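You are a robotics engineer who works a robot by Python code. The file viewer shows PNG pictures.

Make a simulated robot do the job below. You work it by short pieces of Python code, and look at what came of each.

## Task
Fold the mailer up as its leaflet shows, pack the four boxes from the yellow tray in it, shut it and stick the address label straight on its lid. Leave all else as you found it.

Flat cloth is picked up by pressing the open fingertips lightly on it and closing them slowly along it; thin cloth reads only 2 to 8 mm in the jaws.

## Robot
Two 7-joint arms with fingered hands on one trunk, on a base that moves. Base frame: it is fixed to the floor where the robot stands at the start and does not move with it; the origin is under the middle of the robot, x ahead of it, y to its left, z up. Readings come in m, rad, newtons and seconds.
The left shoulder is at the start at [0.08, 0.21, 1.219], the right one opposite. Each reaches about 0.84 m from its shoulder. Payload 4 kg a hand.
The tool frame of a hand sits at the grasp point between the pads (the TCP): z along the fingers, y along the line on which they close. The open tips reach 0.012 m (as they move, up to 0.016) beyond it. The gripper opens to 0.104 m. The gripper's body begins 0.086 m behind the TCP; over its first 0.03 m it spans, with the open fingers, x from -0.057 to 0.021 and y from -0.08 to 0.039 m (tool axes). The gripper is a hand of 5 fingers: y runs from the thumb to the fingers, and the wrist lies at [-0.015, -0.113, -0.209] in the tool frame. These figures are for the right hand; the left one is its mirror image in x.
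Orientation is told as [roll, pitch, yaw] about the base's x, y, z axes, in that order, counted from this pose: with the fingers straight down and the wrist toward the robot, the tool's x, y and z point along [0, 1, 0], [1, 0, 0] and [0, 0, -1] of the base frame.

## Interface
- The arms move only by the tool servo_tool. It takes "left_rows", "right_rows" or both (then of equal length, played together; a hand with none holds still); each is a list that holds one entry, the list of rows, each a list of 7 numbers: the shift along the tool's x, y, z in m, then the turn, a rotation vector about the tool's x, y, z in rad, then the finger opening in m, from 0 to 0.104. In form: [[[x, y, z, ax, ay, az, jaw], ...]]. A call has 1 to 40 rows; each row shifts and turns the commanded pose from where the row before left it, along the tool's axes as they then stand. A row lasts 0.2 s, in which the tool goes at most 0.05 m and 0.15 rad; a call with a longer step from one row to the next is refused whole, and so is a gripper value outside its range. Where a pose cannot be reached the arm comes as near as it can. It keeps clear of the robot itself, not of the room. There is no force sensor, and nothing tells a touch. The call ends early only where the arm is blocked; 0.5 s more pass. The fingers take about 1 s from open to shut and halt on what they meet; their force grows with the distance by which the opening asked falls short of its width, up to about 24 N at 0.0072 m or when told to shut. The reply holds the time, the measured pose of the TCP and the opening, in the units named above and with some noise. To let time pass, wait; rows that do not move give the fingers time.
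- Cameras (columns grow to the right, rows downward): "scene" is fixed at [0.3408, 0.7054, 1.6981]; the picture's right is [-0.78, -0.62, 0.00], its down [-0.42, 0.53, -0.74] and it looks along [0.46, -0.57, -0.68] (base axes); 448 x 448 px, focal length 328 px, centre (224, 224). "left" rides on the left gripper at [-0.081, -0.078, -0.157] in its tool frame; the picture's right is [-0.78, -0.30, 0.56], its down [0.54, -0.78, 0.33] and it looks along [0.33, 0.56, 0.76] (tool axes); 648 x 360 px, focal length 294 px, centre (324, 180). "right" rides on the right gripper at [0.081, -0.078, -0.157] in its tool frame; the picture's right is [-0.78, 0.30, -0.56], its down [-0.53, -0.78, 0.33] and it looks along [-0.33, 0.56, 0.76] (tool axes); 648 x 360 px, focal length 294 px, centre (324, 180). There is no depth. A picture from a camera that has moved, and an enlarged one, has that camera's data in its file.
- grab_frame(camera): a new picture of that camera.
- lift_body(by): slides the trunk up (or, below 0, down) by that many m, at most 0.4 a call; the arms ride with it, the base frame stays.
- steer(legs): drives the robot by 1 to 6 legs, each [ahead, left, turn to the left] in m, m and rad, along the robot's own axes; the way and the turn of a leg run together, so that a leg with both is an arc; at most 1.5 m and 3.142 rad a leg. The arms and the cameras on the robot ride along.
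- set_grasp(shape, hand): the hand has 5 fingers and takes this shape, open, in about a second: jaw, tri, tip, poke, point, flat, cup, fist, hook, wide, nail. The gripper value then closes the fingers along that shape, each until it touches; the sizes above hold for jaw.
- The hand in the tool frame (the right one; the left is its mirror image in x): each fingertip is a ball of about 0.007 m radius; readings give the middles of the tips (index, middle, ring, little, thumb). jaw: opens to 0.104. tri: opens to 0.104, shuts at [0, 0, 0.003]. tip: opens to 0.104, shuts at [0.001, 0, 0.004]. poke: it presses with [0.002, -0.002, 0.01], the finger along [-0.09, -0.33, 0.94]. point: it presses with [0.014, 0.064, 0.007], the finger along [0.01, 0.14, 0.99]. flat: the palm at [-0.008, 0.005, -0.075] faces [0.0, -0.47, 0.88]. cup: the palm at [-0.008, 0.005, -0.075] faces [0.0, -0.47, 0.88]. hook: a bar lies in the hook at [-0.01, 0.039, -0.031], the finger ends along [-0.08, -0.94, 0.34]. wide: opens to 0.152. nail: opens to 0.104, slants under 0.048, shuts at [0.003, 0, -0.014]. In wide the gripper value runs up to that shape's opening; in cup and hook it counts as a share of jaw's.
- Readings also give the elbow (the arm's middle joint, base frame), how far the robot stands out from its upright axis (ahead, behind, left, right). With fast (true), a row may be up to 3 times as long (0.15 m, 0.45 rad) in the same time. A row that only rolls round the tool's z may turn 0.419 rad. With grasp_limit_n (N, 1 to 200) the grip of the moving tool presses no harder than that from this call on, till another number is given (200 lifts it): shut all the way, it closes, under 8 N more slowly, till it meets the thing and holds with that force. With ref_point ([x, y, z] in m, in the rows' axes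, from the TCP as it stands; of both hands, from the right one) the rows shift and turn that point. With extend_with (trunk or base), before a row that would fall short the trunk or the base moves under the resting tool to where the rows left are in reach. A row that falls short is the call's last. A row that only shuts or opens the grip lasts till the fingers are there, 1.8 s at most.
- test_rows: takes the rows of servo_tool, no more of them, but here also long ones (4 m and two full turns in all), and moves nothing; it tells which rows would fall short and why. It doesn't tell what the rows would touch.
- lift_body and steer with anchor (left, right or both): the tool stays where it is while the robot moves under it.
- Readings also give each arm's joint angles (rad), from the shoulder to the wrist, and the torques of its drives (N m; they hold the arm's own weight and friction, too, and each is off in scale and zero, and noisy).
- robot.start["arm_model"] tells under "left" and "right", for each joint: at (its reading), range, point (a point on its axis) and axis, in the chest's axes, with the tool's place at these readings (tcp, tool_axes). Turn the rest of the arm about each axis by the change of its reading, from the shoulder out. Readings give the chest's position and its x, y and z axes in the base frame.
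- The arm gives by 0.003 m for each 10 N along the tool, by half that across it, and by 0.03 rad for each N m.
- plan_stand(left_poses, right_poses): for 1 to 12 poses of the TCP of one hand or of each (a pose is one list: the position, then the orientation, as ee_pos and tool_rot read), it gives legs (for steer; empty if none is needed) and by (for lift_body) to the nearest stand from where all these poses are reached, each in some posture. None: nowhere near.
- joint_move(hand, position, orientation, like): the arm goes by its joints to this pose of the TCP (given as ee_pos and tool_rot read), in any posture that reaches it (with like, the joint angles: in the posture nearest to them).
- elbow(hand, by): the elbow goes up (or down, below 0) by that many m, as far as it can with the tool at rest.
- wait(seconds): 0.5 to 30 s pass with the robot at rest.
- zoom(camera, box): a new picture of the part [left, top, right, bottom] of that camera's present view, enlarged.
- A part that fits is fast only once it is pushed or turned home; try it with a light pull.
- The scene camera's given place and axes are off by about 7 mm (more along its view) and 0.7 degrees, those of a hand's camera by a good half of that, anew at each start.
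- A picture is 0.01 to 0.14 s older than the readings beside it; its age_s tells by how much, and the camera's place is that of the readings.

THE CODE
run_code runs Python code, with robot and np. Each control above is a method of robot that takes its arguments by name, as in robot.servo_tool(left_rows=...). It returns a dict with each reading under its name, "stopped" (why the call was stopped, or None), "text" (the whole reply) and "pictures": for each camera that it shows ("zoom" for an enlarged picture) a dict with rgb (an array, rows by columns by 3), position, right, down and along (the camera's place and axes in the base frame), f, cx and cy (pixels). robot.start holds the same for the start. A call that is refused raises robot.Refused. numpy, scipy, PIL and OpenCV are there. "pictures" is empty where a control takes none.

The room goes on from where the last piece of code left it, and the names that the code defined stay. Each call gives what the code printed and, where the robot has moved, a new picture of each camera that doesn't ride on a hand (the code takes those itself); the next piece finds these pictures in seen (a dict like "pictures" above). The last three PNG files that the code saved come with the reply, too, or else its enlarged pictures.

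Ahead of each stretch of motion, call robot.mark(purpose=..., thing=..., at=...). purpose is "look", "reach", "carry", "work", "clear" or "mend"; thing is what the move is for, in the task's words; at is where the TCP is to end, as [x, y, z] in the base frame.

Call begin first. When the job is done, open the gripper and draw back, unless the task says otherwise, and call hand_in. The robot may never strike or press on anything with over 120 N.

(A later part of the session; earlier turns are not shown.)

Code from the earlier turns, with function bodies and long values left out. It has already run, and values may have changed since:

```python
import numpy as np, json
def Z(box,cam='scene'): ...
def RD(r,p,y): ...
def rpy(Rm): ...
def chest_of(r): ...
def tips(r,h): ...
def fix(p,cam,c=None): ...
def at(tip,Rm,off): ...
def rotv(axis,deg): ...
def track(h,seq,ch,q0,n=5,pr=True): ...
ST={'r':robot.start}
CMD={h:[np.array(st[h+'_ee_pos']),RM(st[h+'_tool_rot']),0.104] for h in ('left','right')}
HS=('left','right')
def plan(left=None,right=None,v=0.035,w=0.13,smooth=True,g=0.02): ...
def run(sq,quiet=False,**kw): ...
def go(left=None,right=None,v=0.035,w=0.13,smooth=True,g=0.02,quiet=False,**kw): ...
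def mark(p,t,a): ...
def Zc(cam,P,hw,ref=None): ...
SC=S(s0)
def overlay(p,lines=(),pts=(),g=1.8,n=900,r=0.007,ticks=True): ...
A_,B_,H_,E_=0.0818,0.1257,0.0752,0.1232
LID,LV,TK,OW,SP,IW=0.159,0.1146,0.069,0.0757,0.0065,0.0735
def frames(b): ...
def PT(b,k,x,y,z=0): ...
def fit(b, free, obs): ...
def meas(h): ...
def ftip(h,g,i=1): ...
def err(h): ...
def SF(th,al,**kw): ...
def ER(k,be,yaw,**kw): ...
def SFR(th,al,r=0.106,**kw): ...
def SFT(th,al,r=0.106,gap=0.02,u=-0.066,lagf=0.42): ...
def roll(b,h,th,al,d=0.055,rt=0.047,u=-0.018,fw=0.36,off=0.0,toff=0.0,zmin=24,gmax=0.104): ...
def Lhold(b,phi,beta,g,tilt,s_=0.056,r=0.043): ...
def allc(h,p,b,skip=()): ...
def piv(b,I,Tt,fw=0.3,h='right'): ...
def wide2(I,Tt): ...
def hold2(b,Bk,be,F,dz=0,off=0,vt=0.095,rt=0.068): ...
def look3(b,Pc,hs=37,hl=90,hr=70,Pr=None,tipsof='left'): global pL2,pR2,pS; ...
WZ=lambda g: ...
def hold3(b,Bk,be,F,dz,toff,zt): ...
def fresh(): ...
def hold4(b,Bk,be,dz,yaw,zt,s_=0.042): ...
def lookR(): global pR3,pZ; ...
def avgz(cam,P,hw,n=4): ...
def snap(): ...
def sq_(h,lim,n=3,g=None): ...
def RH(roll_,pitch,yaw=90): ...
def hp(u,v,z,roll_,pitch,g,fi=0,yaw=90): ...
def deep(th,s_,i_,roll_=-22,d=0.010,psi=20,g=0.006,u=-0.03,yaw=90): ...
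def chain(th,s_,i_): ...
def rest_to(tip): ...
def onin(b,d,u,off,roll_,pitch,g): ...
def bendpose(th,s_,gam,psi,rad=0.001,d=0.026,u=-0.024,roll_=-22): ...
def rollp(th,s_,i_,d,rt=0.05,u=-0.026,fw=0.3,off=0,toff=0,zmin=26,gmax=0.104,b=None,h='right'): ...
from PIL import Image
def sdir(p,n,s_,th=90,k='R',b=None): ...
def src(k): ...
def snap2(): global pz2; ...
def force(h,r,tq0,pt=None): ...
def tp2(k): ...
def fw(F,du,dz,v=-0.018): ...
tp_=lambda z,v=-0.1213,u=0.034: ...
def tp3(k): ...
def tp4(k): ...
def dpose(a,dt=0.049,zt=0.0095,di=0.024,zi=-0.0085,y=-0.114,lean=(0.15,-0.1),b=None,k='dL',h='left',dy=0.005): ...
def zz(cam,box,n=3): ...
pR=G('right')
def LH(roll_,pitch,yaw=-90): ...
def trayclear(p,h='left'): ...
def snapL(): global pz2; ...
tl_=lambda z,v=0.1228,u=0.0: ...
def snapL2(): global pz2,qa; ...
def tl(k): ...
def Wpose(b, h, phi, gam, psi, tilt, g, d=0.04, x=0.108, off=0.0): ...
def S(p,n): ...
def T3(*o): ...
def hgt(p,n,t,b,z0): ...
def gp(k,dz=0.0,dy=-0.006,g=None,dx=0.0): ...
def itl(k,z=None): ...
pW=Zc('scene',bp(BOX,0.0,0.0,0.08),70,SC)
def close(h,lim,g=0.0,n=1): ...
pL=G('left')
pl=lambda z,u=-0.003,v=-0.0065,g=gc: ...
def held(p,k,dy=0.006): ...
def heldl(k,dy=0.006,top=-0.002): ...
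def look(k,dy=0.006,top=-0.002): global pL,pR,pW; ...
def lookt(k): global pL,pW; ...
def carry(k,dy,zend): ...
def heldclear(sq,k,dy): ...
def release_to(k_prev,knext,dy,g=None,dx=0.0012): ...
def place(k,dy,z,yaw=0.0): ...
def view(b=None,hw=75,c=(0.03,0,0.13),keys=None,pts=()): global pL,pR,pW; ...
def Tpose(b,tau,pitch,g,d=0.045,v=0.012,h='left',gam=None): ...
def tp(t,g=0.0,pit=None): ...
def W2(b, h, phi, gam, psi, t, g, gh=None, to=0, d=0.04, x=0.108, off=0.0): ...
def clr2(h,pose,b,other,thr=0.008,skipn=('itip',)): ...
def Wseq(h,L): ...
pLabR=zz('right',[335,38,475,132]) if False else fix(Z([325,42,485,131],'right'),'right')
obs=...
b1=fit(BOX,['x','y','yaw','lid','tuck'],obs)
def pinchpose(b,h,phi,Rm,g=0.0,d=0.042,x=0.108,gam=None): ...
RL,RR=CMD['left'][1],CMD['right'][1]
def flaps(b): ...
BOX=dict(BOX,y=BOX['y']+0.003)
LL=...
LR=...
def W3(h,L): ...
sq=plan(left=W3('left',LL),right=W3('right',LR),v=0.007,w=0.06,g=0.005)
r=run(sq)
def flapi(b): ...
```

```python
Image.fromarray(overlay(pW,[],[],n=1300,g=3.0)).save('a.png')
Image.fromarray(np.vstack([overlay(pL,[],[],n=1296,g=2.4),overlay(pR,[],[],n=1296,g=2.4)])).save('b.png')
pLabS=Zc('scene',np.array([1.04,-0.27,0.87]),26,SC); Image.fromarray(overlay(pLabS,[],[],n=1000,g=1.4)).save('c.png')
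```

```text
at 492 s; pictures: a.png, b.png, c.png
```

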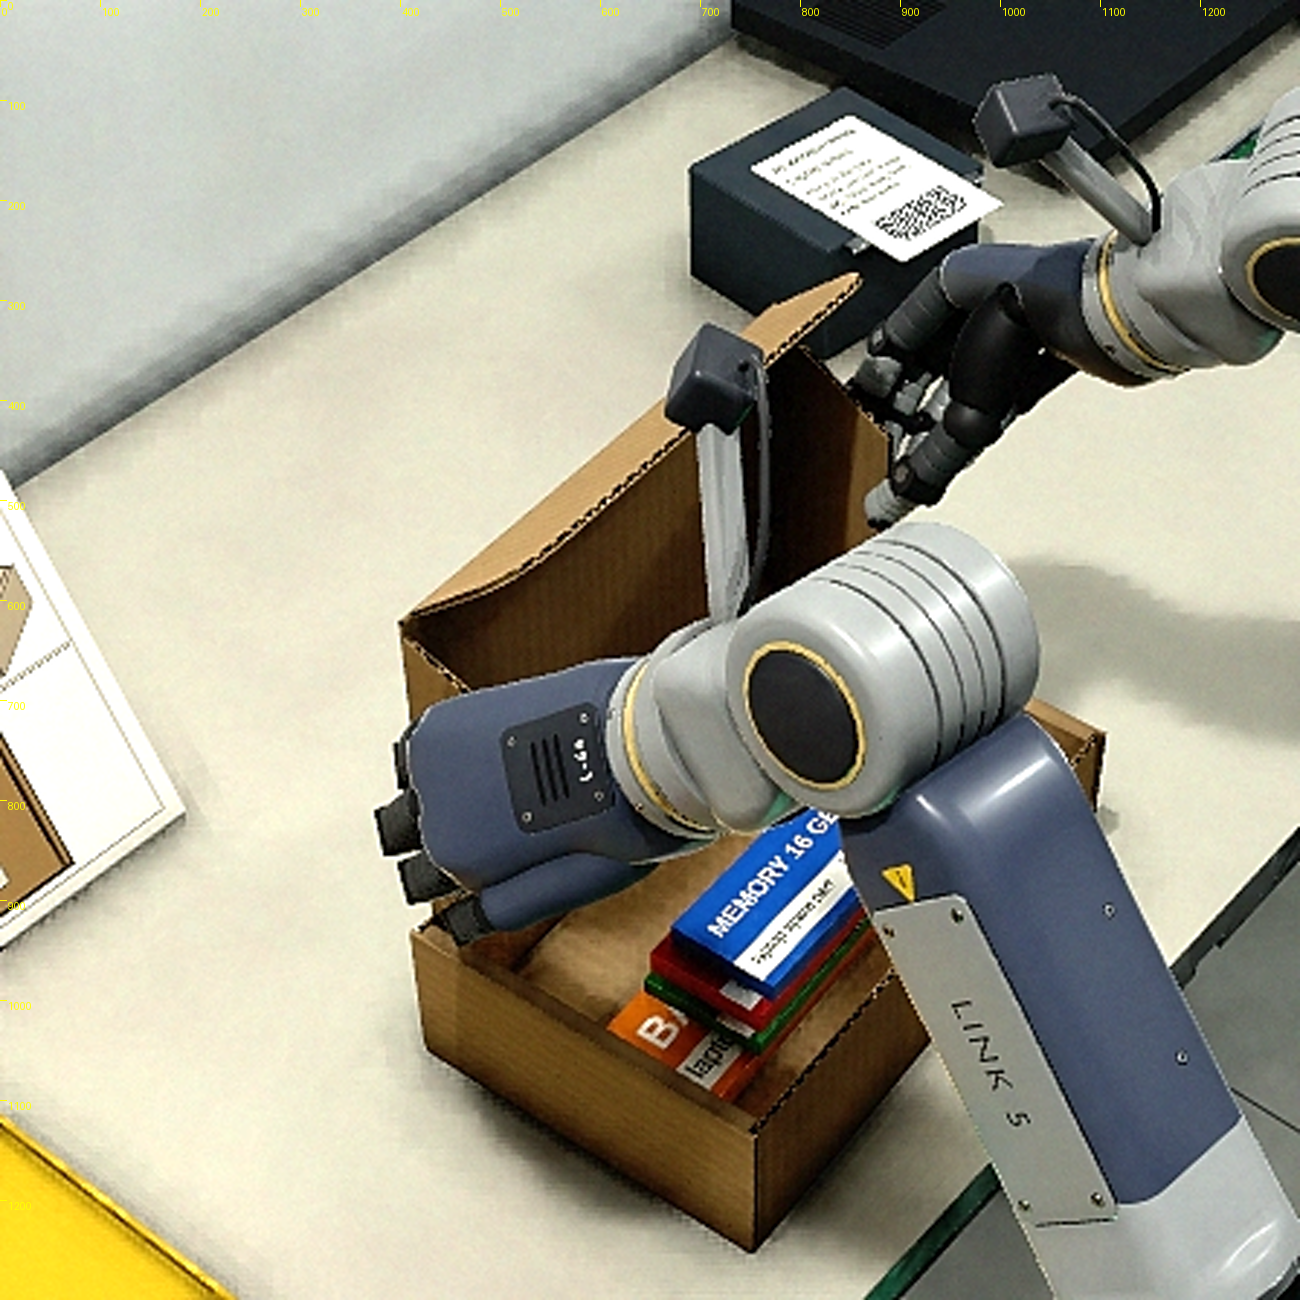

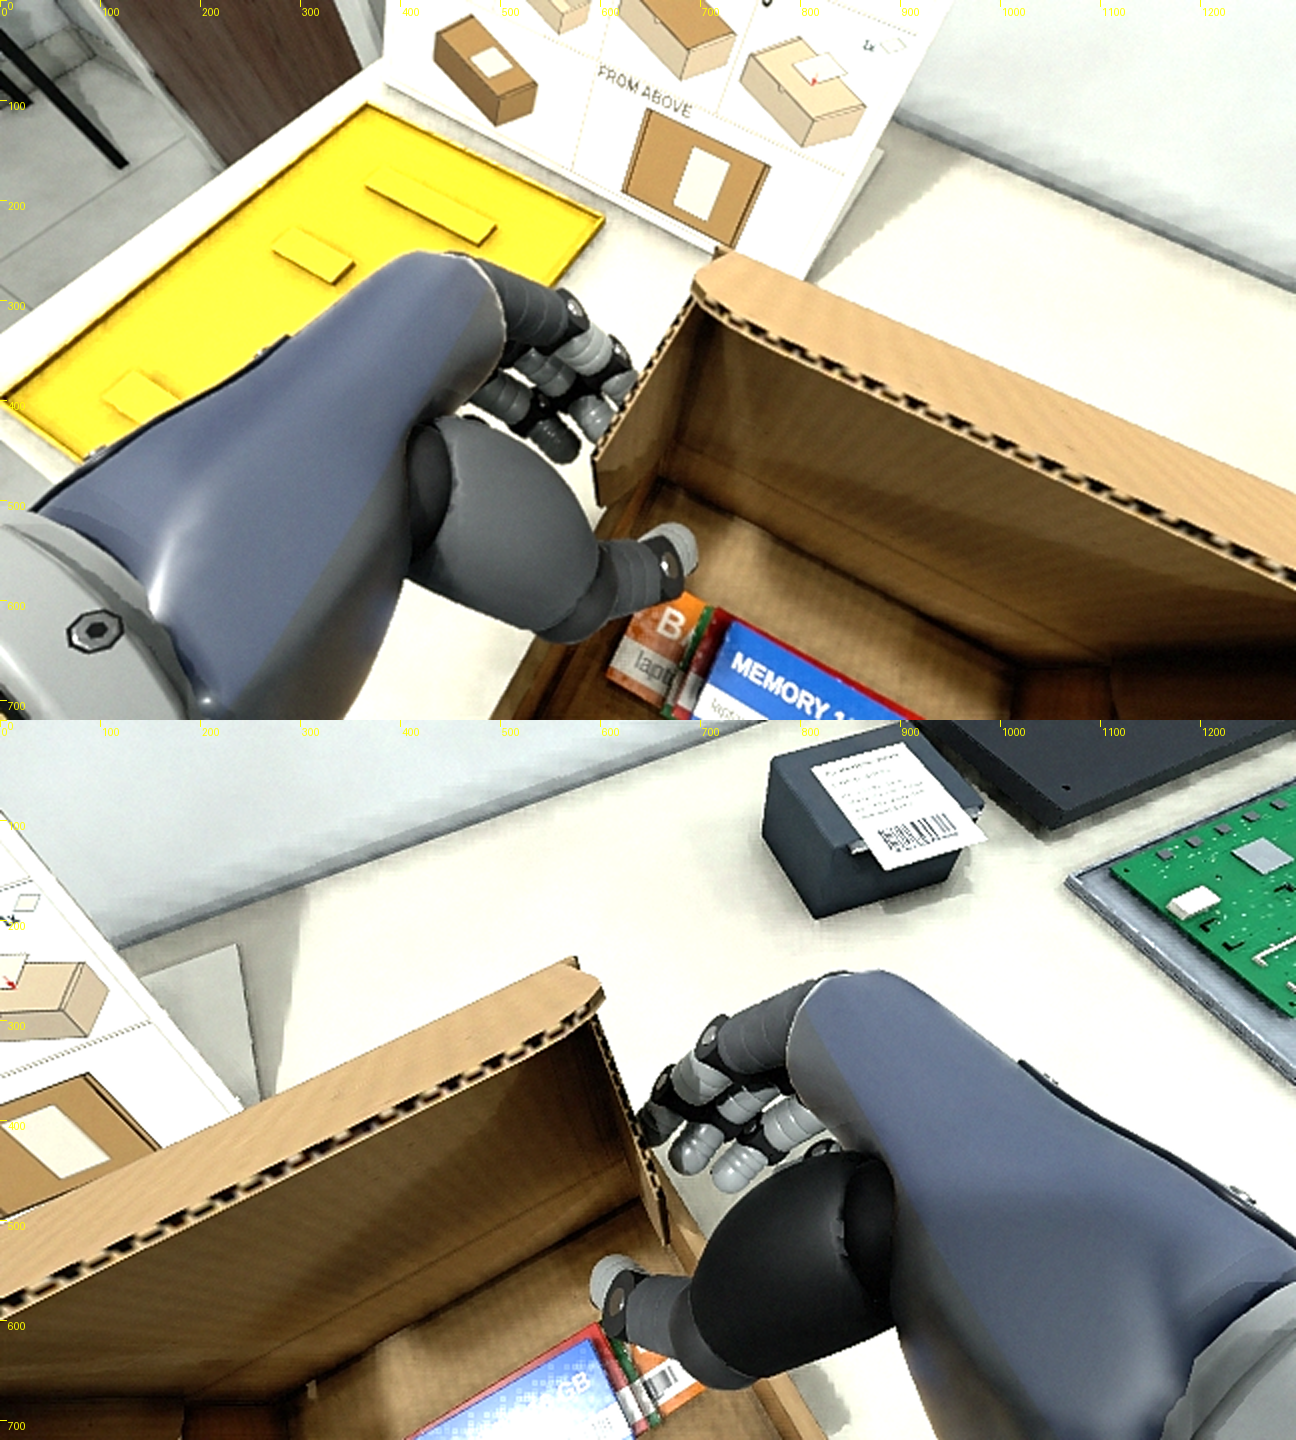

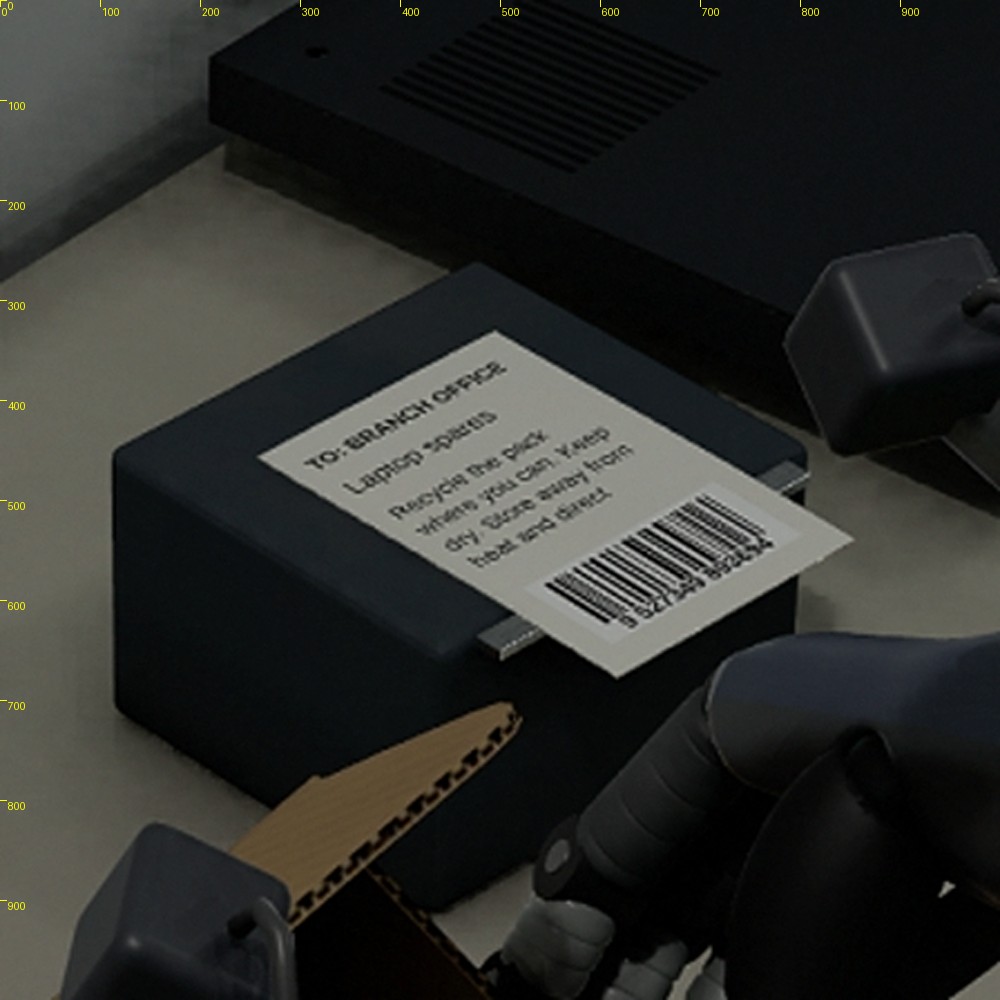

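```python
obs=[(pW,1300,753,1251,'base',-A_,B_),(pW,1300,425,1046,'base',A_,B_),(pW,1300,755,1133,'F',0.0752,-0.1232),(pW,1300,411,933,'oL',0.0757,-0.0827),
(pW,1300,402,623,'lid',0.159,0.1146),(pW,1300,775,305,'lid',0.159,-0.1146),(pW,1300,1103,736,'oR',0.0757,-0.0827),(pW,1300,890,432,'dR',0.066,0.129),
(pL,1296,717,248,'lid',0.159,0.1146),(pL,1296,595,458,'dL',0.066,-0.129),(pL,1296,598,505,'dL',0.066,-0.069),
(pR,1296,575,238,'lid',0.159,-0.1146),(pR,1296,662,477,'dR',0.066,0.129),(pR,1296,667,522,'dR',0.066,0.069)]
b1=fit(dict(BOX,dL=88,dR=95),['x','y','yaw','lid','dL','dR'],obs); flapi(b1)
LAB=np.array([T3((pLabS,1000,*a),(pLabR,1620,*b_)) for a,b_ in (((257,457),(462,221)),((495,331),(905,127)),((854,539),(1319,645)),((617,678),(835,777)))])
print([np.linalg.norm(LAB[i]-LAB[i-1]).round(4) for i in range(4)])
view(b1,c=(0.05,0.0,0.15),hw=80)
```

```text
{'x': 0.7919, 'y': 0.1241, 'yaw': 2.9967, 'lid': -0.8988, 'dL': 83.0766, 'dR': 98.9638} res mm [0.6 2.9 0.9 0.2 1.4 2.5 1.3 3.1 2.2 1.7 1.5 1.2 0.8 1. ]
left [0.1086 0.1256 0.0322] 84.8 0.0341
right [ 0.109  -0.1164  0.0363] 99.9 0.0363
[ 1.0863 -0.2359  0.8849] [0.0001, 0.0001]
[ 1.0654 -0.2971  0.8957] [0.0002, 0.0002]
[ 0.9713 -0.3061  0.874 ] [0.0007, 0.0007]
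[ 0.9776 -0.2233  0.8803] [0.0008, 0.0008]
[np.float64(0.1095), np.float64(0.0655), np.float64(0.097), np.float64(0.0832)]
at 492 s; pictures: a.png
```

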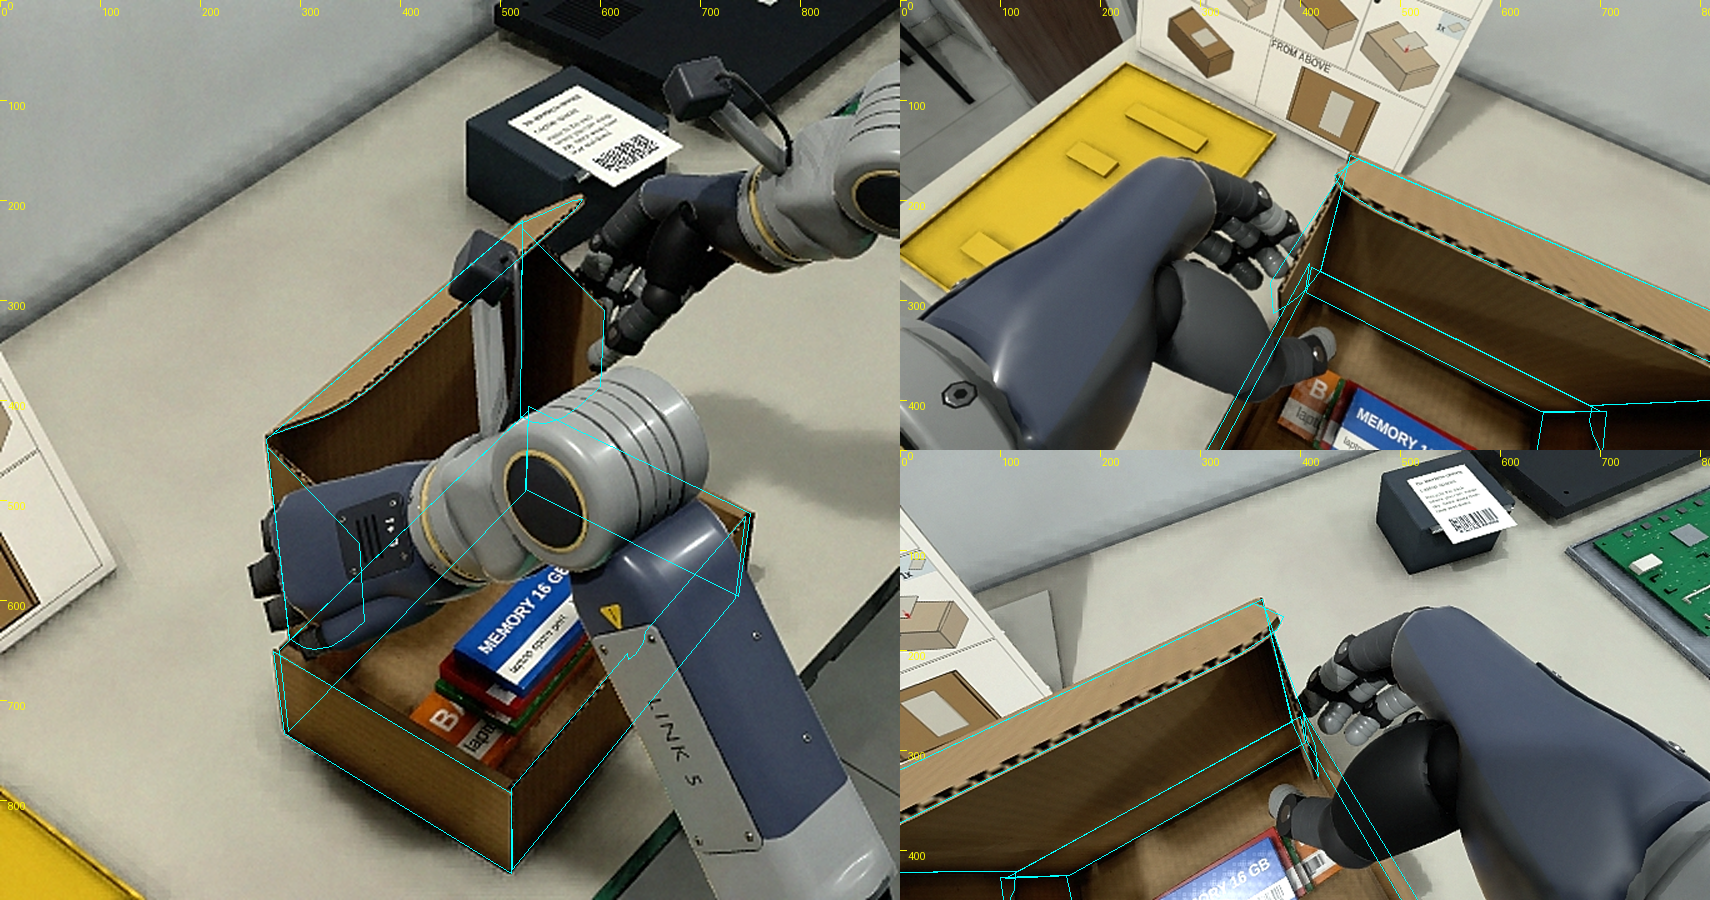

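```python
BOX=dict(b1,dL=88)
def swing(h,start,dg,dv=0.0,share=0.32,b=None,g=None):
    b=b or BOX; P,Rm,g0=start; g=g0 if g is None else g; it=ftip(h,g0,0); I=P+Rm@it
    H=PT(b,'lid',0,0); ax=rotv([0,0,1],b['yaw'])@np.array([0,1.,0])
    I2=H+rotv(ax,-dg)@(I-H)+dv*ax; R2=rotv(ax,-dg*share)@Rm
    return (at(I2,R2,ftip(h,g,0)),R2,g)
W0={h:[x.copy() if hasattr(x,'copy') else x for x in CMD[h]] for h in HS}
mark('work','lid',swing('left',W0['left'],50,-0.0035)[0])
lp=[swing('left',W0['left'],a,dv) for a,dv in ((4,-0.002),(10,-0.0035),(20,-0.0035),(31,-0.0035))]; rp=[swing('right',W0['right'],a) for a in (4,10,20,31)]
for a in (30,52):
    bb=dict(BOX,lid=a-0.9,dL=92); pl_,pr_=swing('left',W0['left'],a,-0.0035),swing('right',W0['right'],a); print(clr2('left',pl_,bb,pr_),'|',clr2('right',pr_,bb,pl_))
r=go(left=lp,right=rp,v=0.012,w=0.06)
print(r['left_fingertips'][0],r['right_fingertips'][0])
view(flapi(dict(BOX,lid=29)),c=(0.03,0.0,0.13),hw=75)
```

```text
dL:mtip 4  | dR:mtip 6 
tuck:tmid -5, dL:mtip 5  | tuck:tmid -3, dR:mtip 7, oR:rtip 8, sR:rtip 8 
left P [0.7593 0.2263 0.9522] err mm [-0.2 -0.9  0.8] rot err deg [-0.1  0.3 -0.5] gap 0.037 q [-0.29  0.08 -0.04  2.07 -0.33 -1.27  1.37] tq [ 1.4  5.8 -0.3  5.9 -0.5  0.9 -0.2]
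right P [0.7679 0.023  0.9508] err mm [0.2 0.4 1.1] rot err deg [-0.1  0.1 -0.1] gap 0.0356 q [ 0.34  0.12 -0.66  2.04 -0.21 -1.25  1.34] tq [ 0.3  5.7  0.   4.2 -0.2  1.3  0. ]
[-0.0054, 0.0256, 0.0037] [0.0055, 0.0249, 0.004]
left [0.1083 0.1167 0.0358] 99.5 0.0358
right [ 0.1084 -0.1128  0.039 ] 104.5 0.039
at 495 s; pictures: scene, a.png
```

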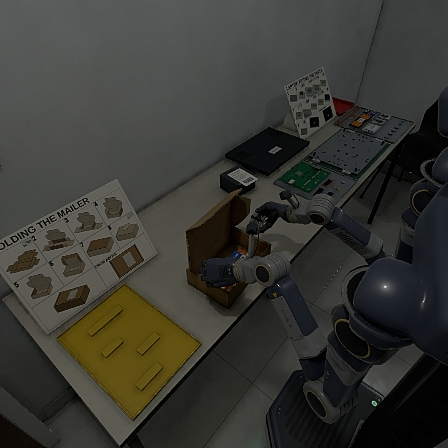

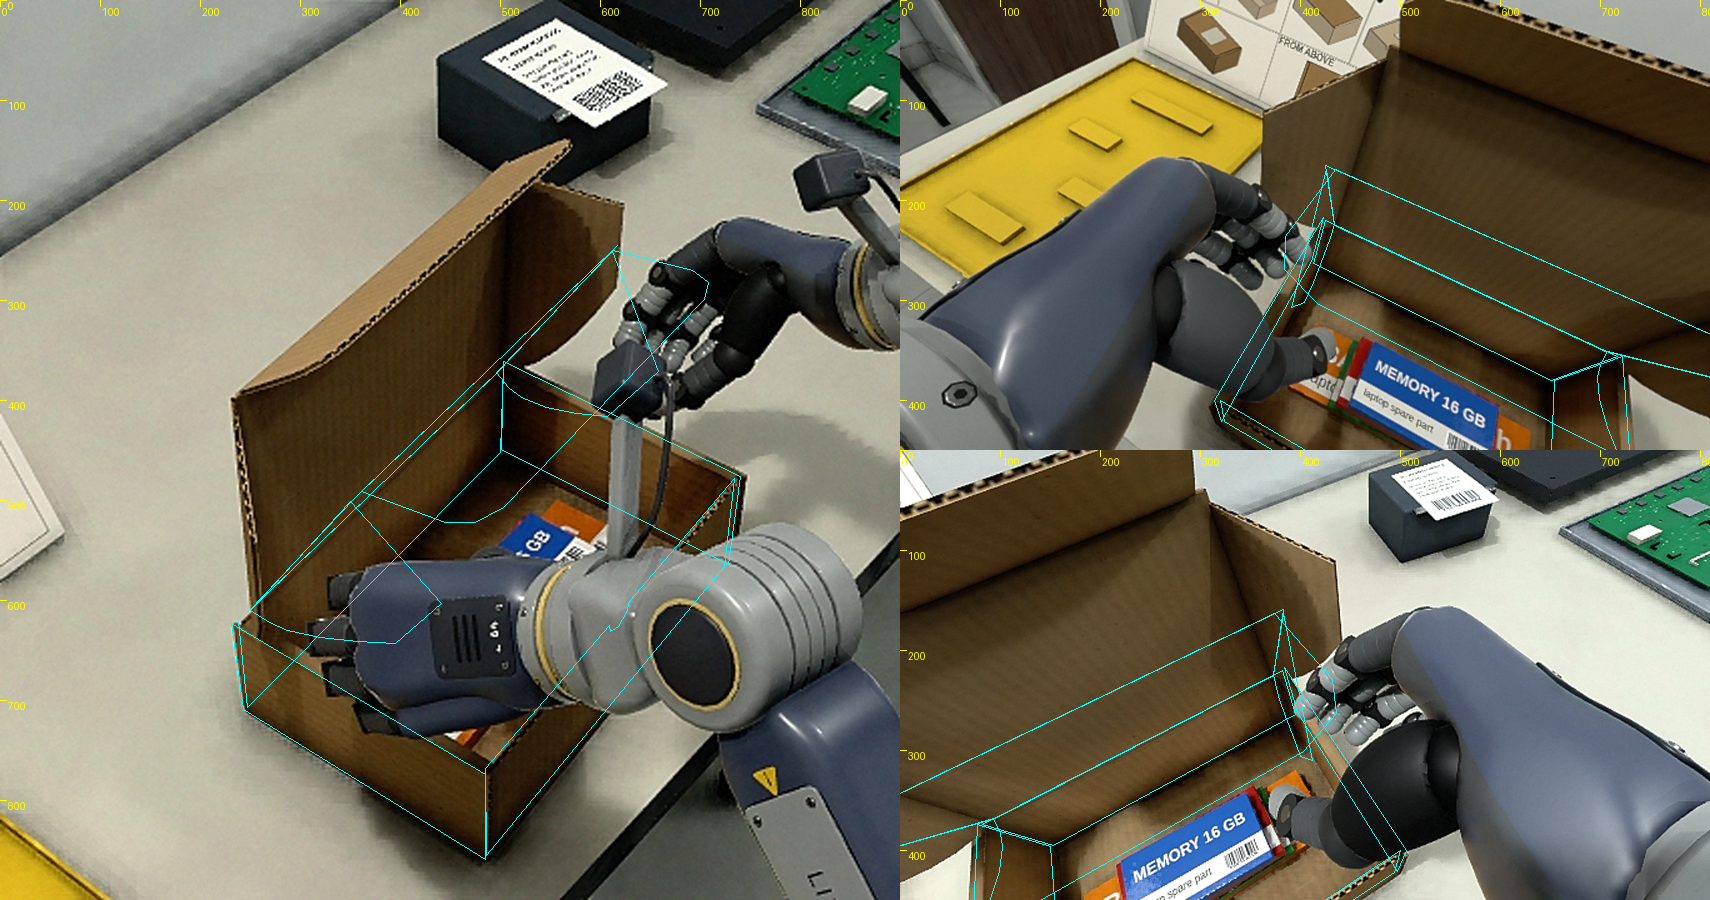

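```python
zL=Zc('left',PT(BOX,'lid',0,0.1146),60,pL); zR=Zc('right',PT(BOX,'lid',0,-0.1146),60,pR)
Image.fromarray(overlay(pW,[],[],n=1300,g=3.0)).save('a.png')
Image.fromarray(np.vstack([overlay(pL,[],[],n=1296,g=2.2),overlay(pR,[],[],n=1296,g=2.0)])).save('b.png')
zS=Zc('scene',PT(BOX,'lid',0,-0.1146),18,SC); zS2=Zc('scene',PT(BOX,'lid',0,0.1146),18,SC)
Image.fromarray(np.vstack([np.hstack([overlay(q,[],[],n=864,g=2.6) for q in (zL,zR)]),np.hstack([overlay(q,[],[],n=864,g=3.5) for q in (zS2,zS)])])).save('c.png')
```

```text
at 495 s; pictures: a.png, b.png, c.png
```

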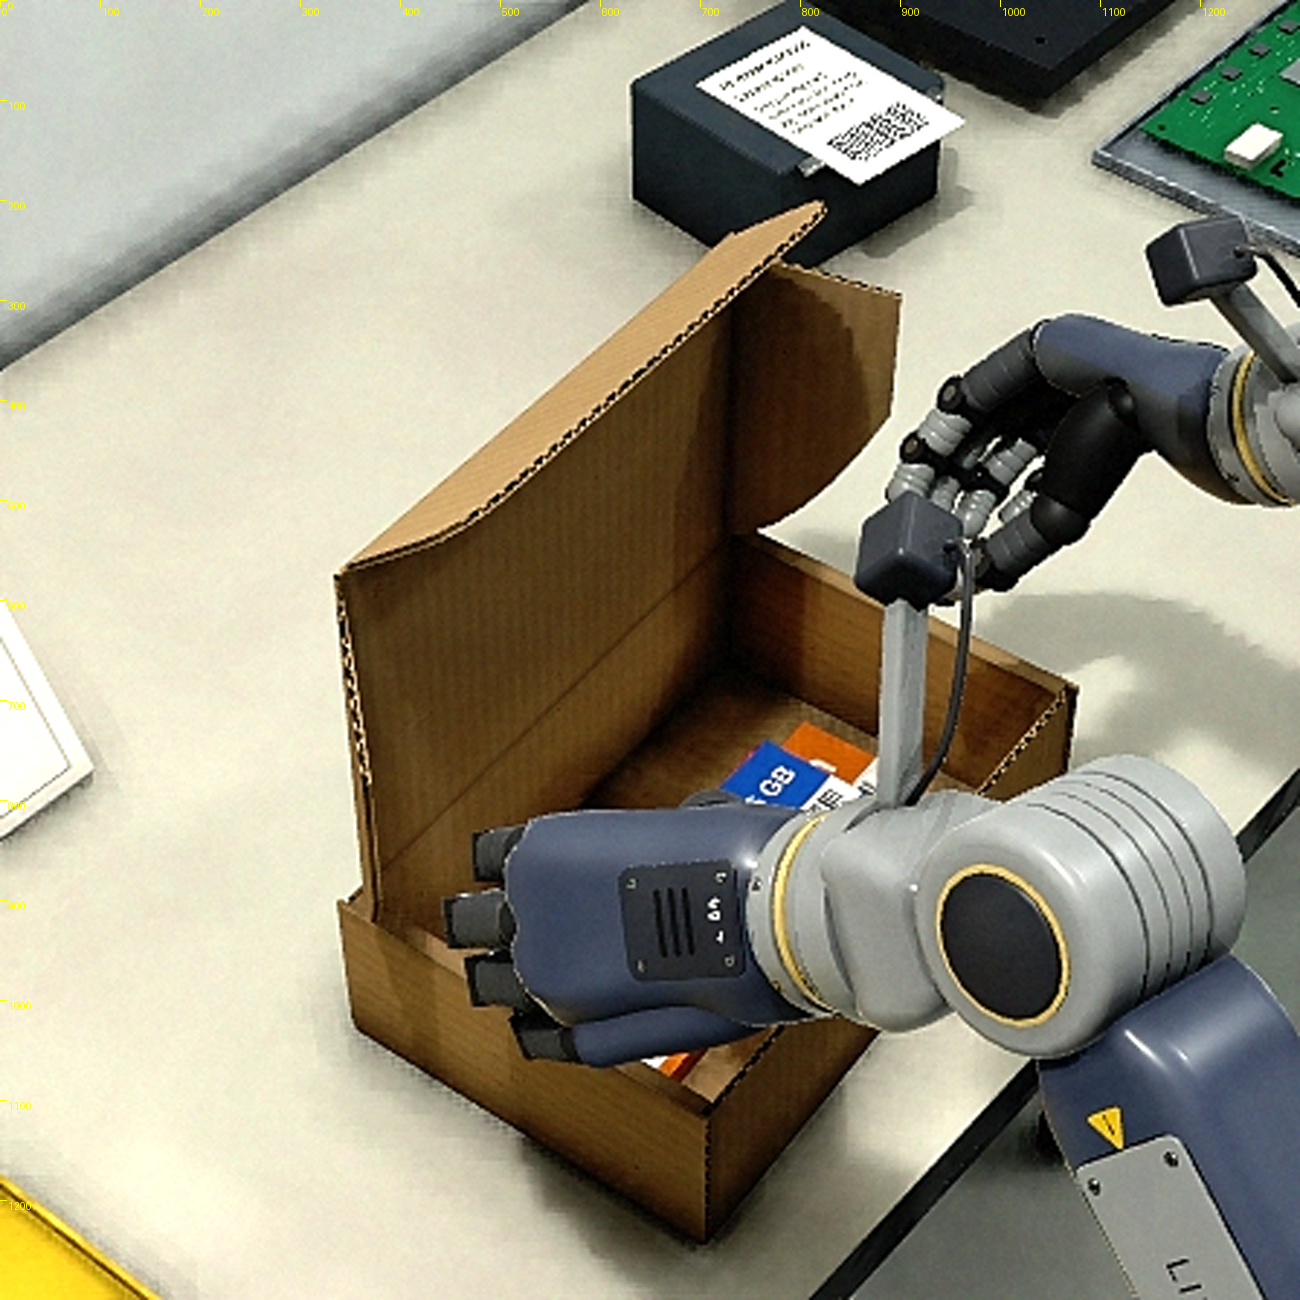

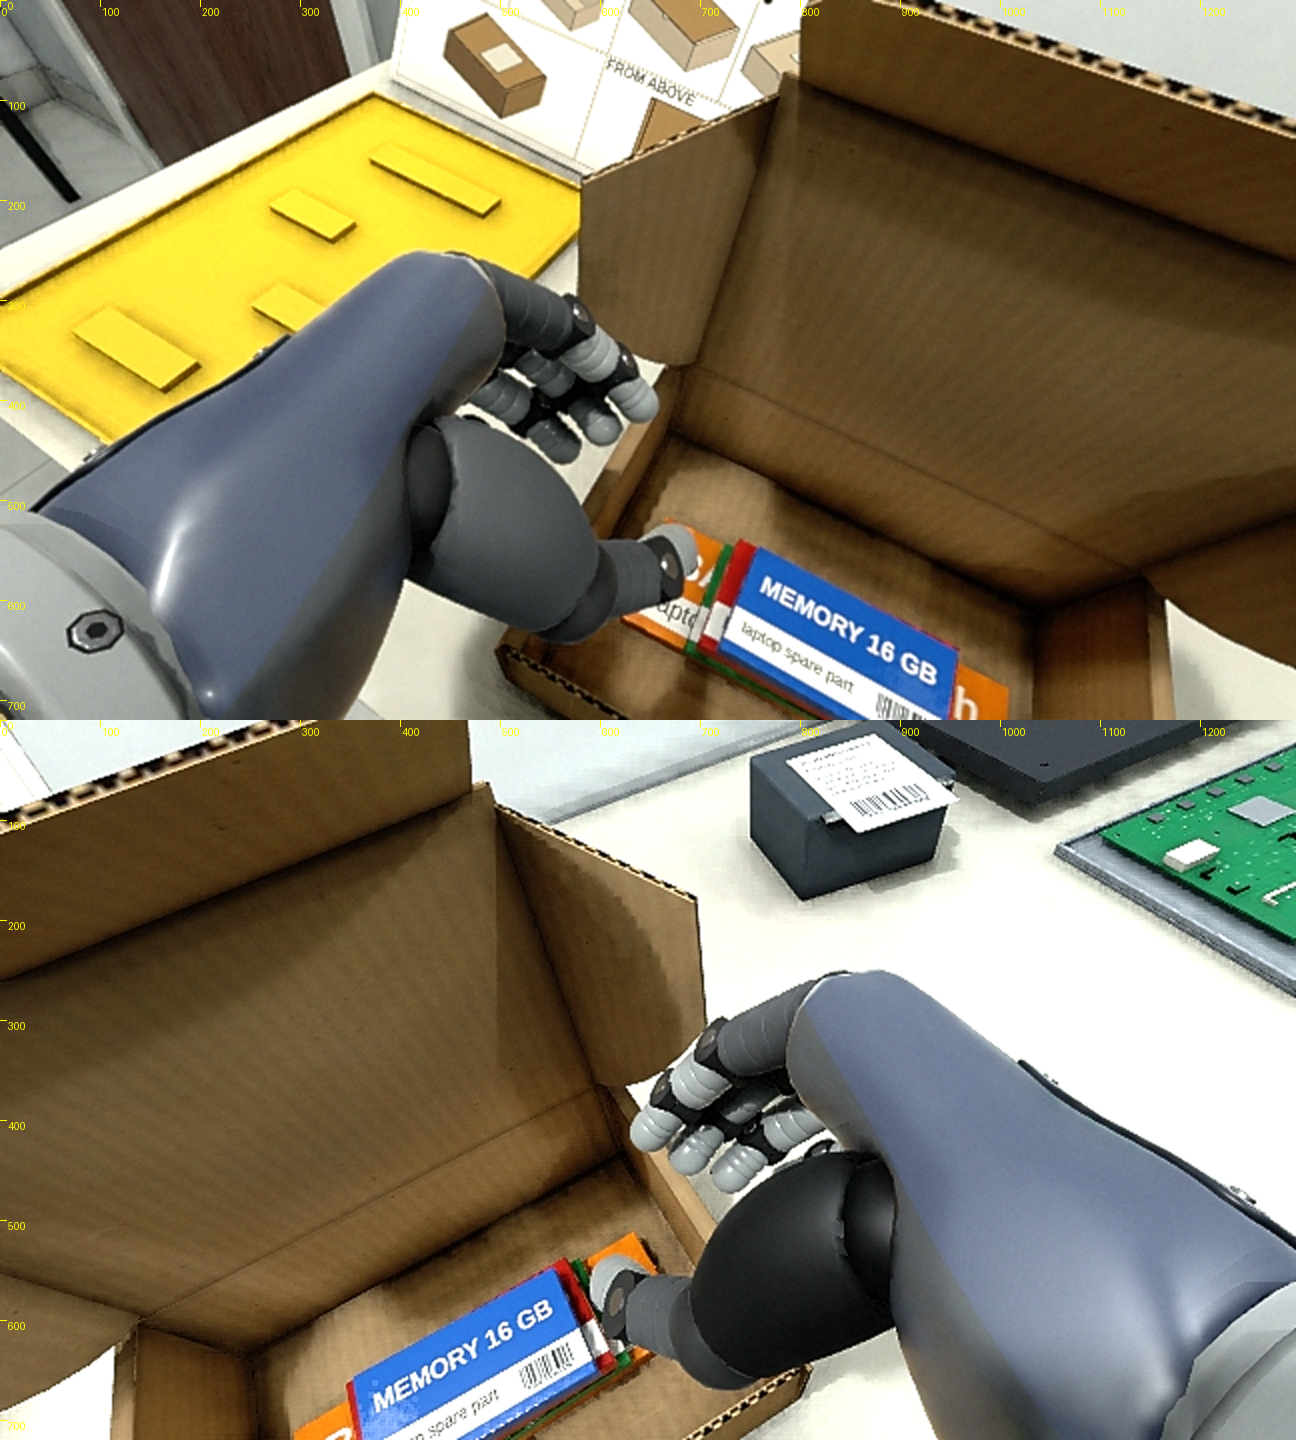

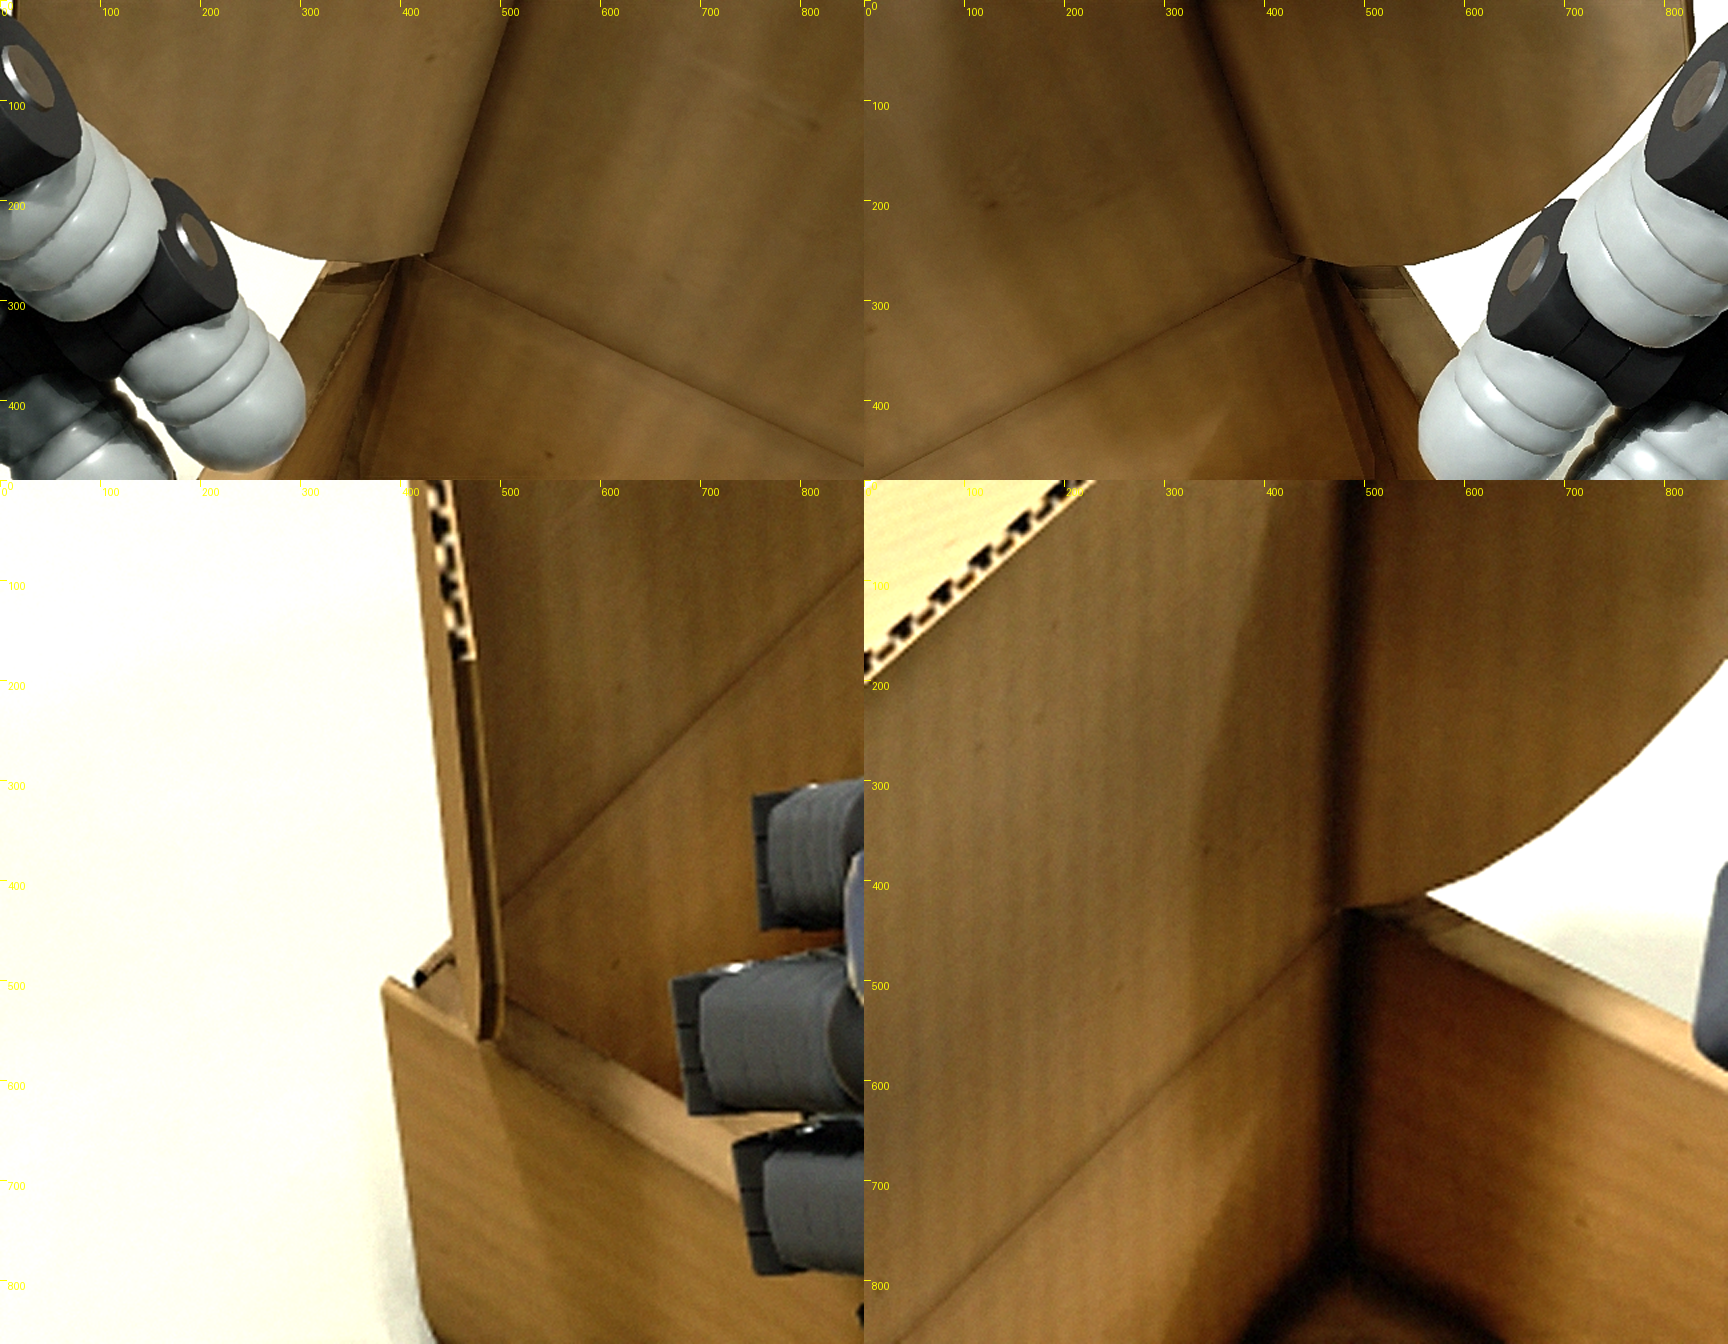

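```python
obs=[(pW,1300,706,1242,'base',-A_,B_),(pW,1300,356,1027,'base',A_,B_),(pW,1300,709,1113,'F',0.0752,-0.1232),(pW,1300,340,902,'oL',0.0757,-0.0827),
(pW,1300,337,576,'lid',0.159,0.1146),(pW,1300,732,234,'lid',0.159,-0.1146),(pW,1300,1078,690,'oR',0.0757,-0.0827),(pW,1300,899,298,'dR',0.066,0.129),(pW,1300,889,415,'dR',0.066,0.069),(pW,1300,366,784,'dL',0.066,-0.129),
(pL,1296,786,72,'lid',0.159,0.1146),(pL,1296,582,180,'dL',0.066,-0.129),(pL,1296,496,649,'oL',0.0757,0.0827),(pL,1296,1138,573,'lid',0,-0.1146),
(pR,1296,488,63,'lid',0.159,-0.1146),(pR,1296,696,178,'dR',0.066,0.129),(pR,1296,809,646,'oR',0.0757,-0.0827),(pR,1296,143,601,'lid',0,0.1146)]
BOX=fit(dict(BOX,dL=55,dR=50,lid=0),['x','y','yaw','lid','dL','dR'],obs)
def Bp(b,h,phi,gam,t=60,p=30,gh=None,d=0.05,x=0.105,off=0.0,c=None,g=None):
    # thumb on the dust flap's outer face, fingers behind the lid (c: their clearance)
    sg=1 if h=='left' else -1; k='dL' if sg>0 else 'dR'; gh=gam if gh is None else gh
    bb=dict(b,**{k:phi,'lid':gam+90-b['Bk']}); F=frames(bb)
    Tt=(F[k]@np.array([d,-sg*x,-0.0092-off,1]))[:3]
    Rm=rotv([0,0,1],b['yaw'])@rotv([0,1,0],-gh)@rotv([1,0,0],-sg*t)@RD(0,p,0)
    if g is None:
        fi=np.linalg.inv(F['lid']); z=lambda g_:max((fi@np.r_[at(Tt,Rm,ftip(h,g_,4))+Rm@ftip(h,g_,i),1])[2] for i in (0,1,2))
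        g=float(np.interp(0.0085+c,[-z(0.0),-z(0.104)],[0,0.104]))
    return (at(Tt,Rm,ftip(h,g,4)),Rm,g),bb
r=ST['r']; ch=chest_of(r)
for t,p in ((60,30),(50,25)):
  for h in HS:
    seq=[]
    for phi,gam in ((52,0),(75,0),(96,0),(96,25),(96,52)):
        q,bb=Bp(BOX,h,phi,gam,t,p,c=0.0 if phi>90 else 0.005); seq.append((str((phi,gam)),q[0],q[1]))
        if h=='left':
            fi=np.linalg.inv(frames(bb)['lid'])
            print(phi,gam,q[0].round(3),np.degrees(rpy(q[1])).round(0),round(q[2],3),clr2(h,q,bb,None,skipn=('ttip',)),[(fi@np.r_[q[0]+q[1]@ftip(h,q[2],i),1])[:3].round(3).tolist() for i in (0,1,2)])
    print(track(h,seq,ch,np.array(r[h+'_joint angles']),pr=False))
view(c=(0.03,0.0,0.13))
```

```text
{'x': 0.7889, 'y': 0.124, 'yaw': 2.9818, 'lid': -0.495, 'dL': 47.3616, 'dR': 52.5658} res mm [1.  1.8 0.7 0.8 1.6 2.6 0.7 1.  0.6 0.8 1.9 1.5 0.8 3.4 2.1 1.7 2.4 3.5]
52 0 [0.855 0.27  0.975] [-63.  14. -24.] 0.039   [[0.096, 0.125, -0.014], [0.081, 0.134, -0.014], [0.069, 0.145, -0.016]]
75 0 [0.85  0.251 0.974] [-63.  14. -24.] 0.053 lid:mtip 5, lid:itip 6, dL:mtip 6  [[0.093, 0.103, -0.014], [0.078, 0.111, -0.014], [0.066, 0.122, -0.016]]
96 0 [0.846 0.232 0.974] [-63.  14. -24.] 0.053 lid:mtip 0, lid:itip 1, lid:rtip 2, dL:rtip 6  [[0.093, 0.085, -0.009], [0.078, 0.093, -0.008], [0.066, 0.104, -0.01]]
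96 25 [0.806 0.23  0.957] [-52.  -8. -23.] 0.053 lid:mtip 0, lid:itip 1, lid:rtip 2, dL:rtip 6  [[0.093, 0.085, -0.009], [0.078, 0.093, -0.009], [0.066, 0.104, -0.01]]
96 52 [0.776 0.229 0.922] [-39. -32. -28.] 0.053 lid:mtip 0, lid:itip 1, lid:rtip 2, dL:rtip 6  [[0.093, 0.085, -0.009], [0.078, 0.093, -0.008], [0.066, 0.104, -0.01]]
['(52, 0) 0.000 m0.26(j6)', '(75, 0) 0.000 m0.26(j6)', '(96, 0) 0.000 m0.28(j6)', '(96, 25) 0.000 m0.30(j6)', '(96, 52) 0.000 m0.44(j6)']
['(52, 0) 0.000 m0.32(j4)', '(75, 0) 0.000 m0.35(j4)', '(96, 0) 0.000 m0.39(j6)', '(96, 25) 0.000 m0.42(j6)', '(96, 52) 0.000 m0.54(j6)']
52 0 [0.854 0.273 0.976] [-53.  16. -17.] 0.037   [[0.095, 0.131, -0.014], [0.082, 0.142, -0.013], [0.072, 0.155, -0.015]]
75 0 [0.849 0.255 0.974] [-53.  16. -17.] 0.05 lid:itip 6, lid:mtip 7, dL:itip 6, dL:mtip 7  [[0.091, 0.111, -0.014], [0.078, 0.121, -0.013], [0.068, 0.134, -0.015]]
96 0 [0.845 0.237 0.974] [-53.  16. -17.] 0.05 lid:mtip 0, lid:itip 1, lid:rtip 2, dL:rtip 2, dL:mtip 6  [[0.091, 0.093, -0.009], [0.078, 0.104, -0.009], [0.068, 0.117, -0.01]]
96 25 [0.806 0.235 0.957] [-44.  -8. -16.] 0.05 lid:mtip 0, lid:itip 1, lid:rtip 2, dL:rtip 2, dL:mtip 6  [[0.091, 0.093, -0.009], [0.078, 0.104, -0.009], [0.068, 0.117, -0.01]]
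96 52 [0.776 0.233 0.922] [-34. -33. -20.] 0.05 lid:mtip 0, lid:itip 1, lid:rtip 2, dL:rtip 2, dL:mtip 6  [[0.091, 0.093, -0.009], [0.078, 0.104, -0.009], [0.068, 0.117, -0.01]]
['(52, 0) 0.000 m0.28(j6)', '(75, 0) 0.000 m0.28(j6)', '(96, 0) 0.000 m0.29(j6)', '(96, 25) 0.000 m0.33(j6)', '(96, 52) 0.000 m0.56(j6)']
['(52, 0) 0.000 m0.42(j6)', '(75, 0) 0.000 m0.42(j6)', '(96, 0) 0.000 m0.43(j6)', '(96, 25) 0.000 m0.48(j6)', '(96, 52) 0.000 m0.66(j6)']
at 495 s; pictures: a.png
```

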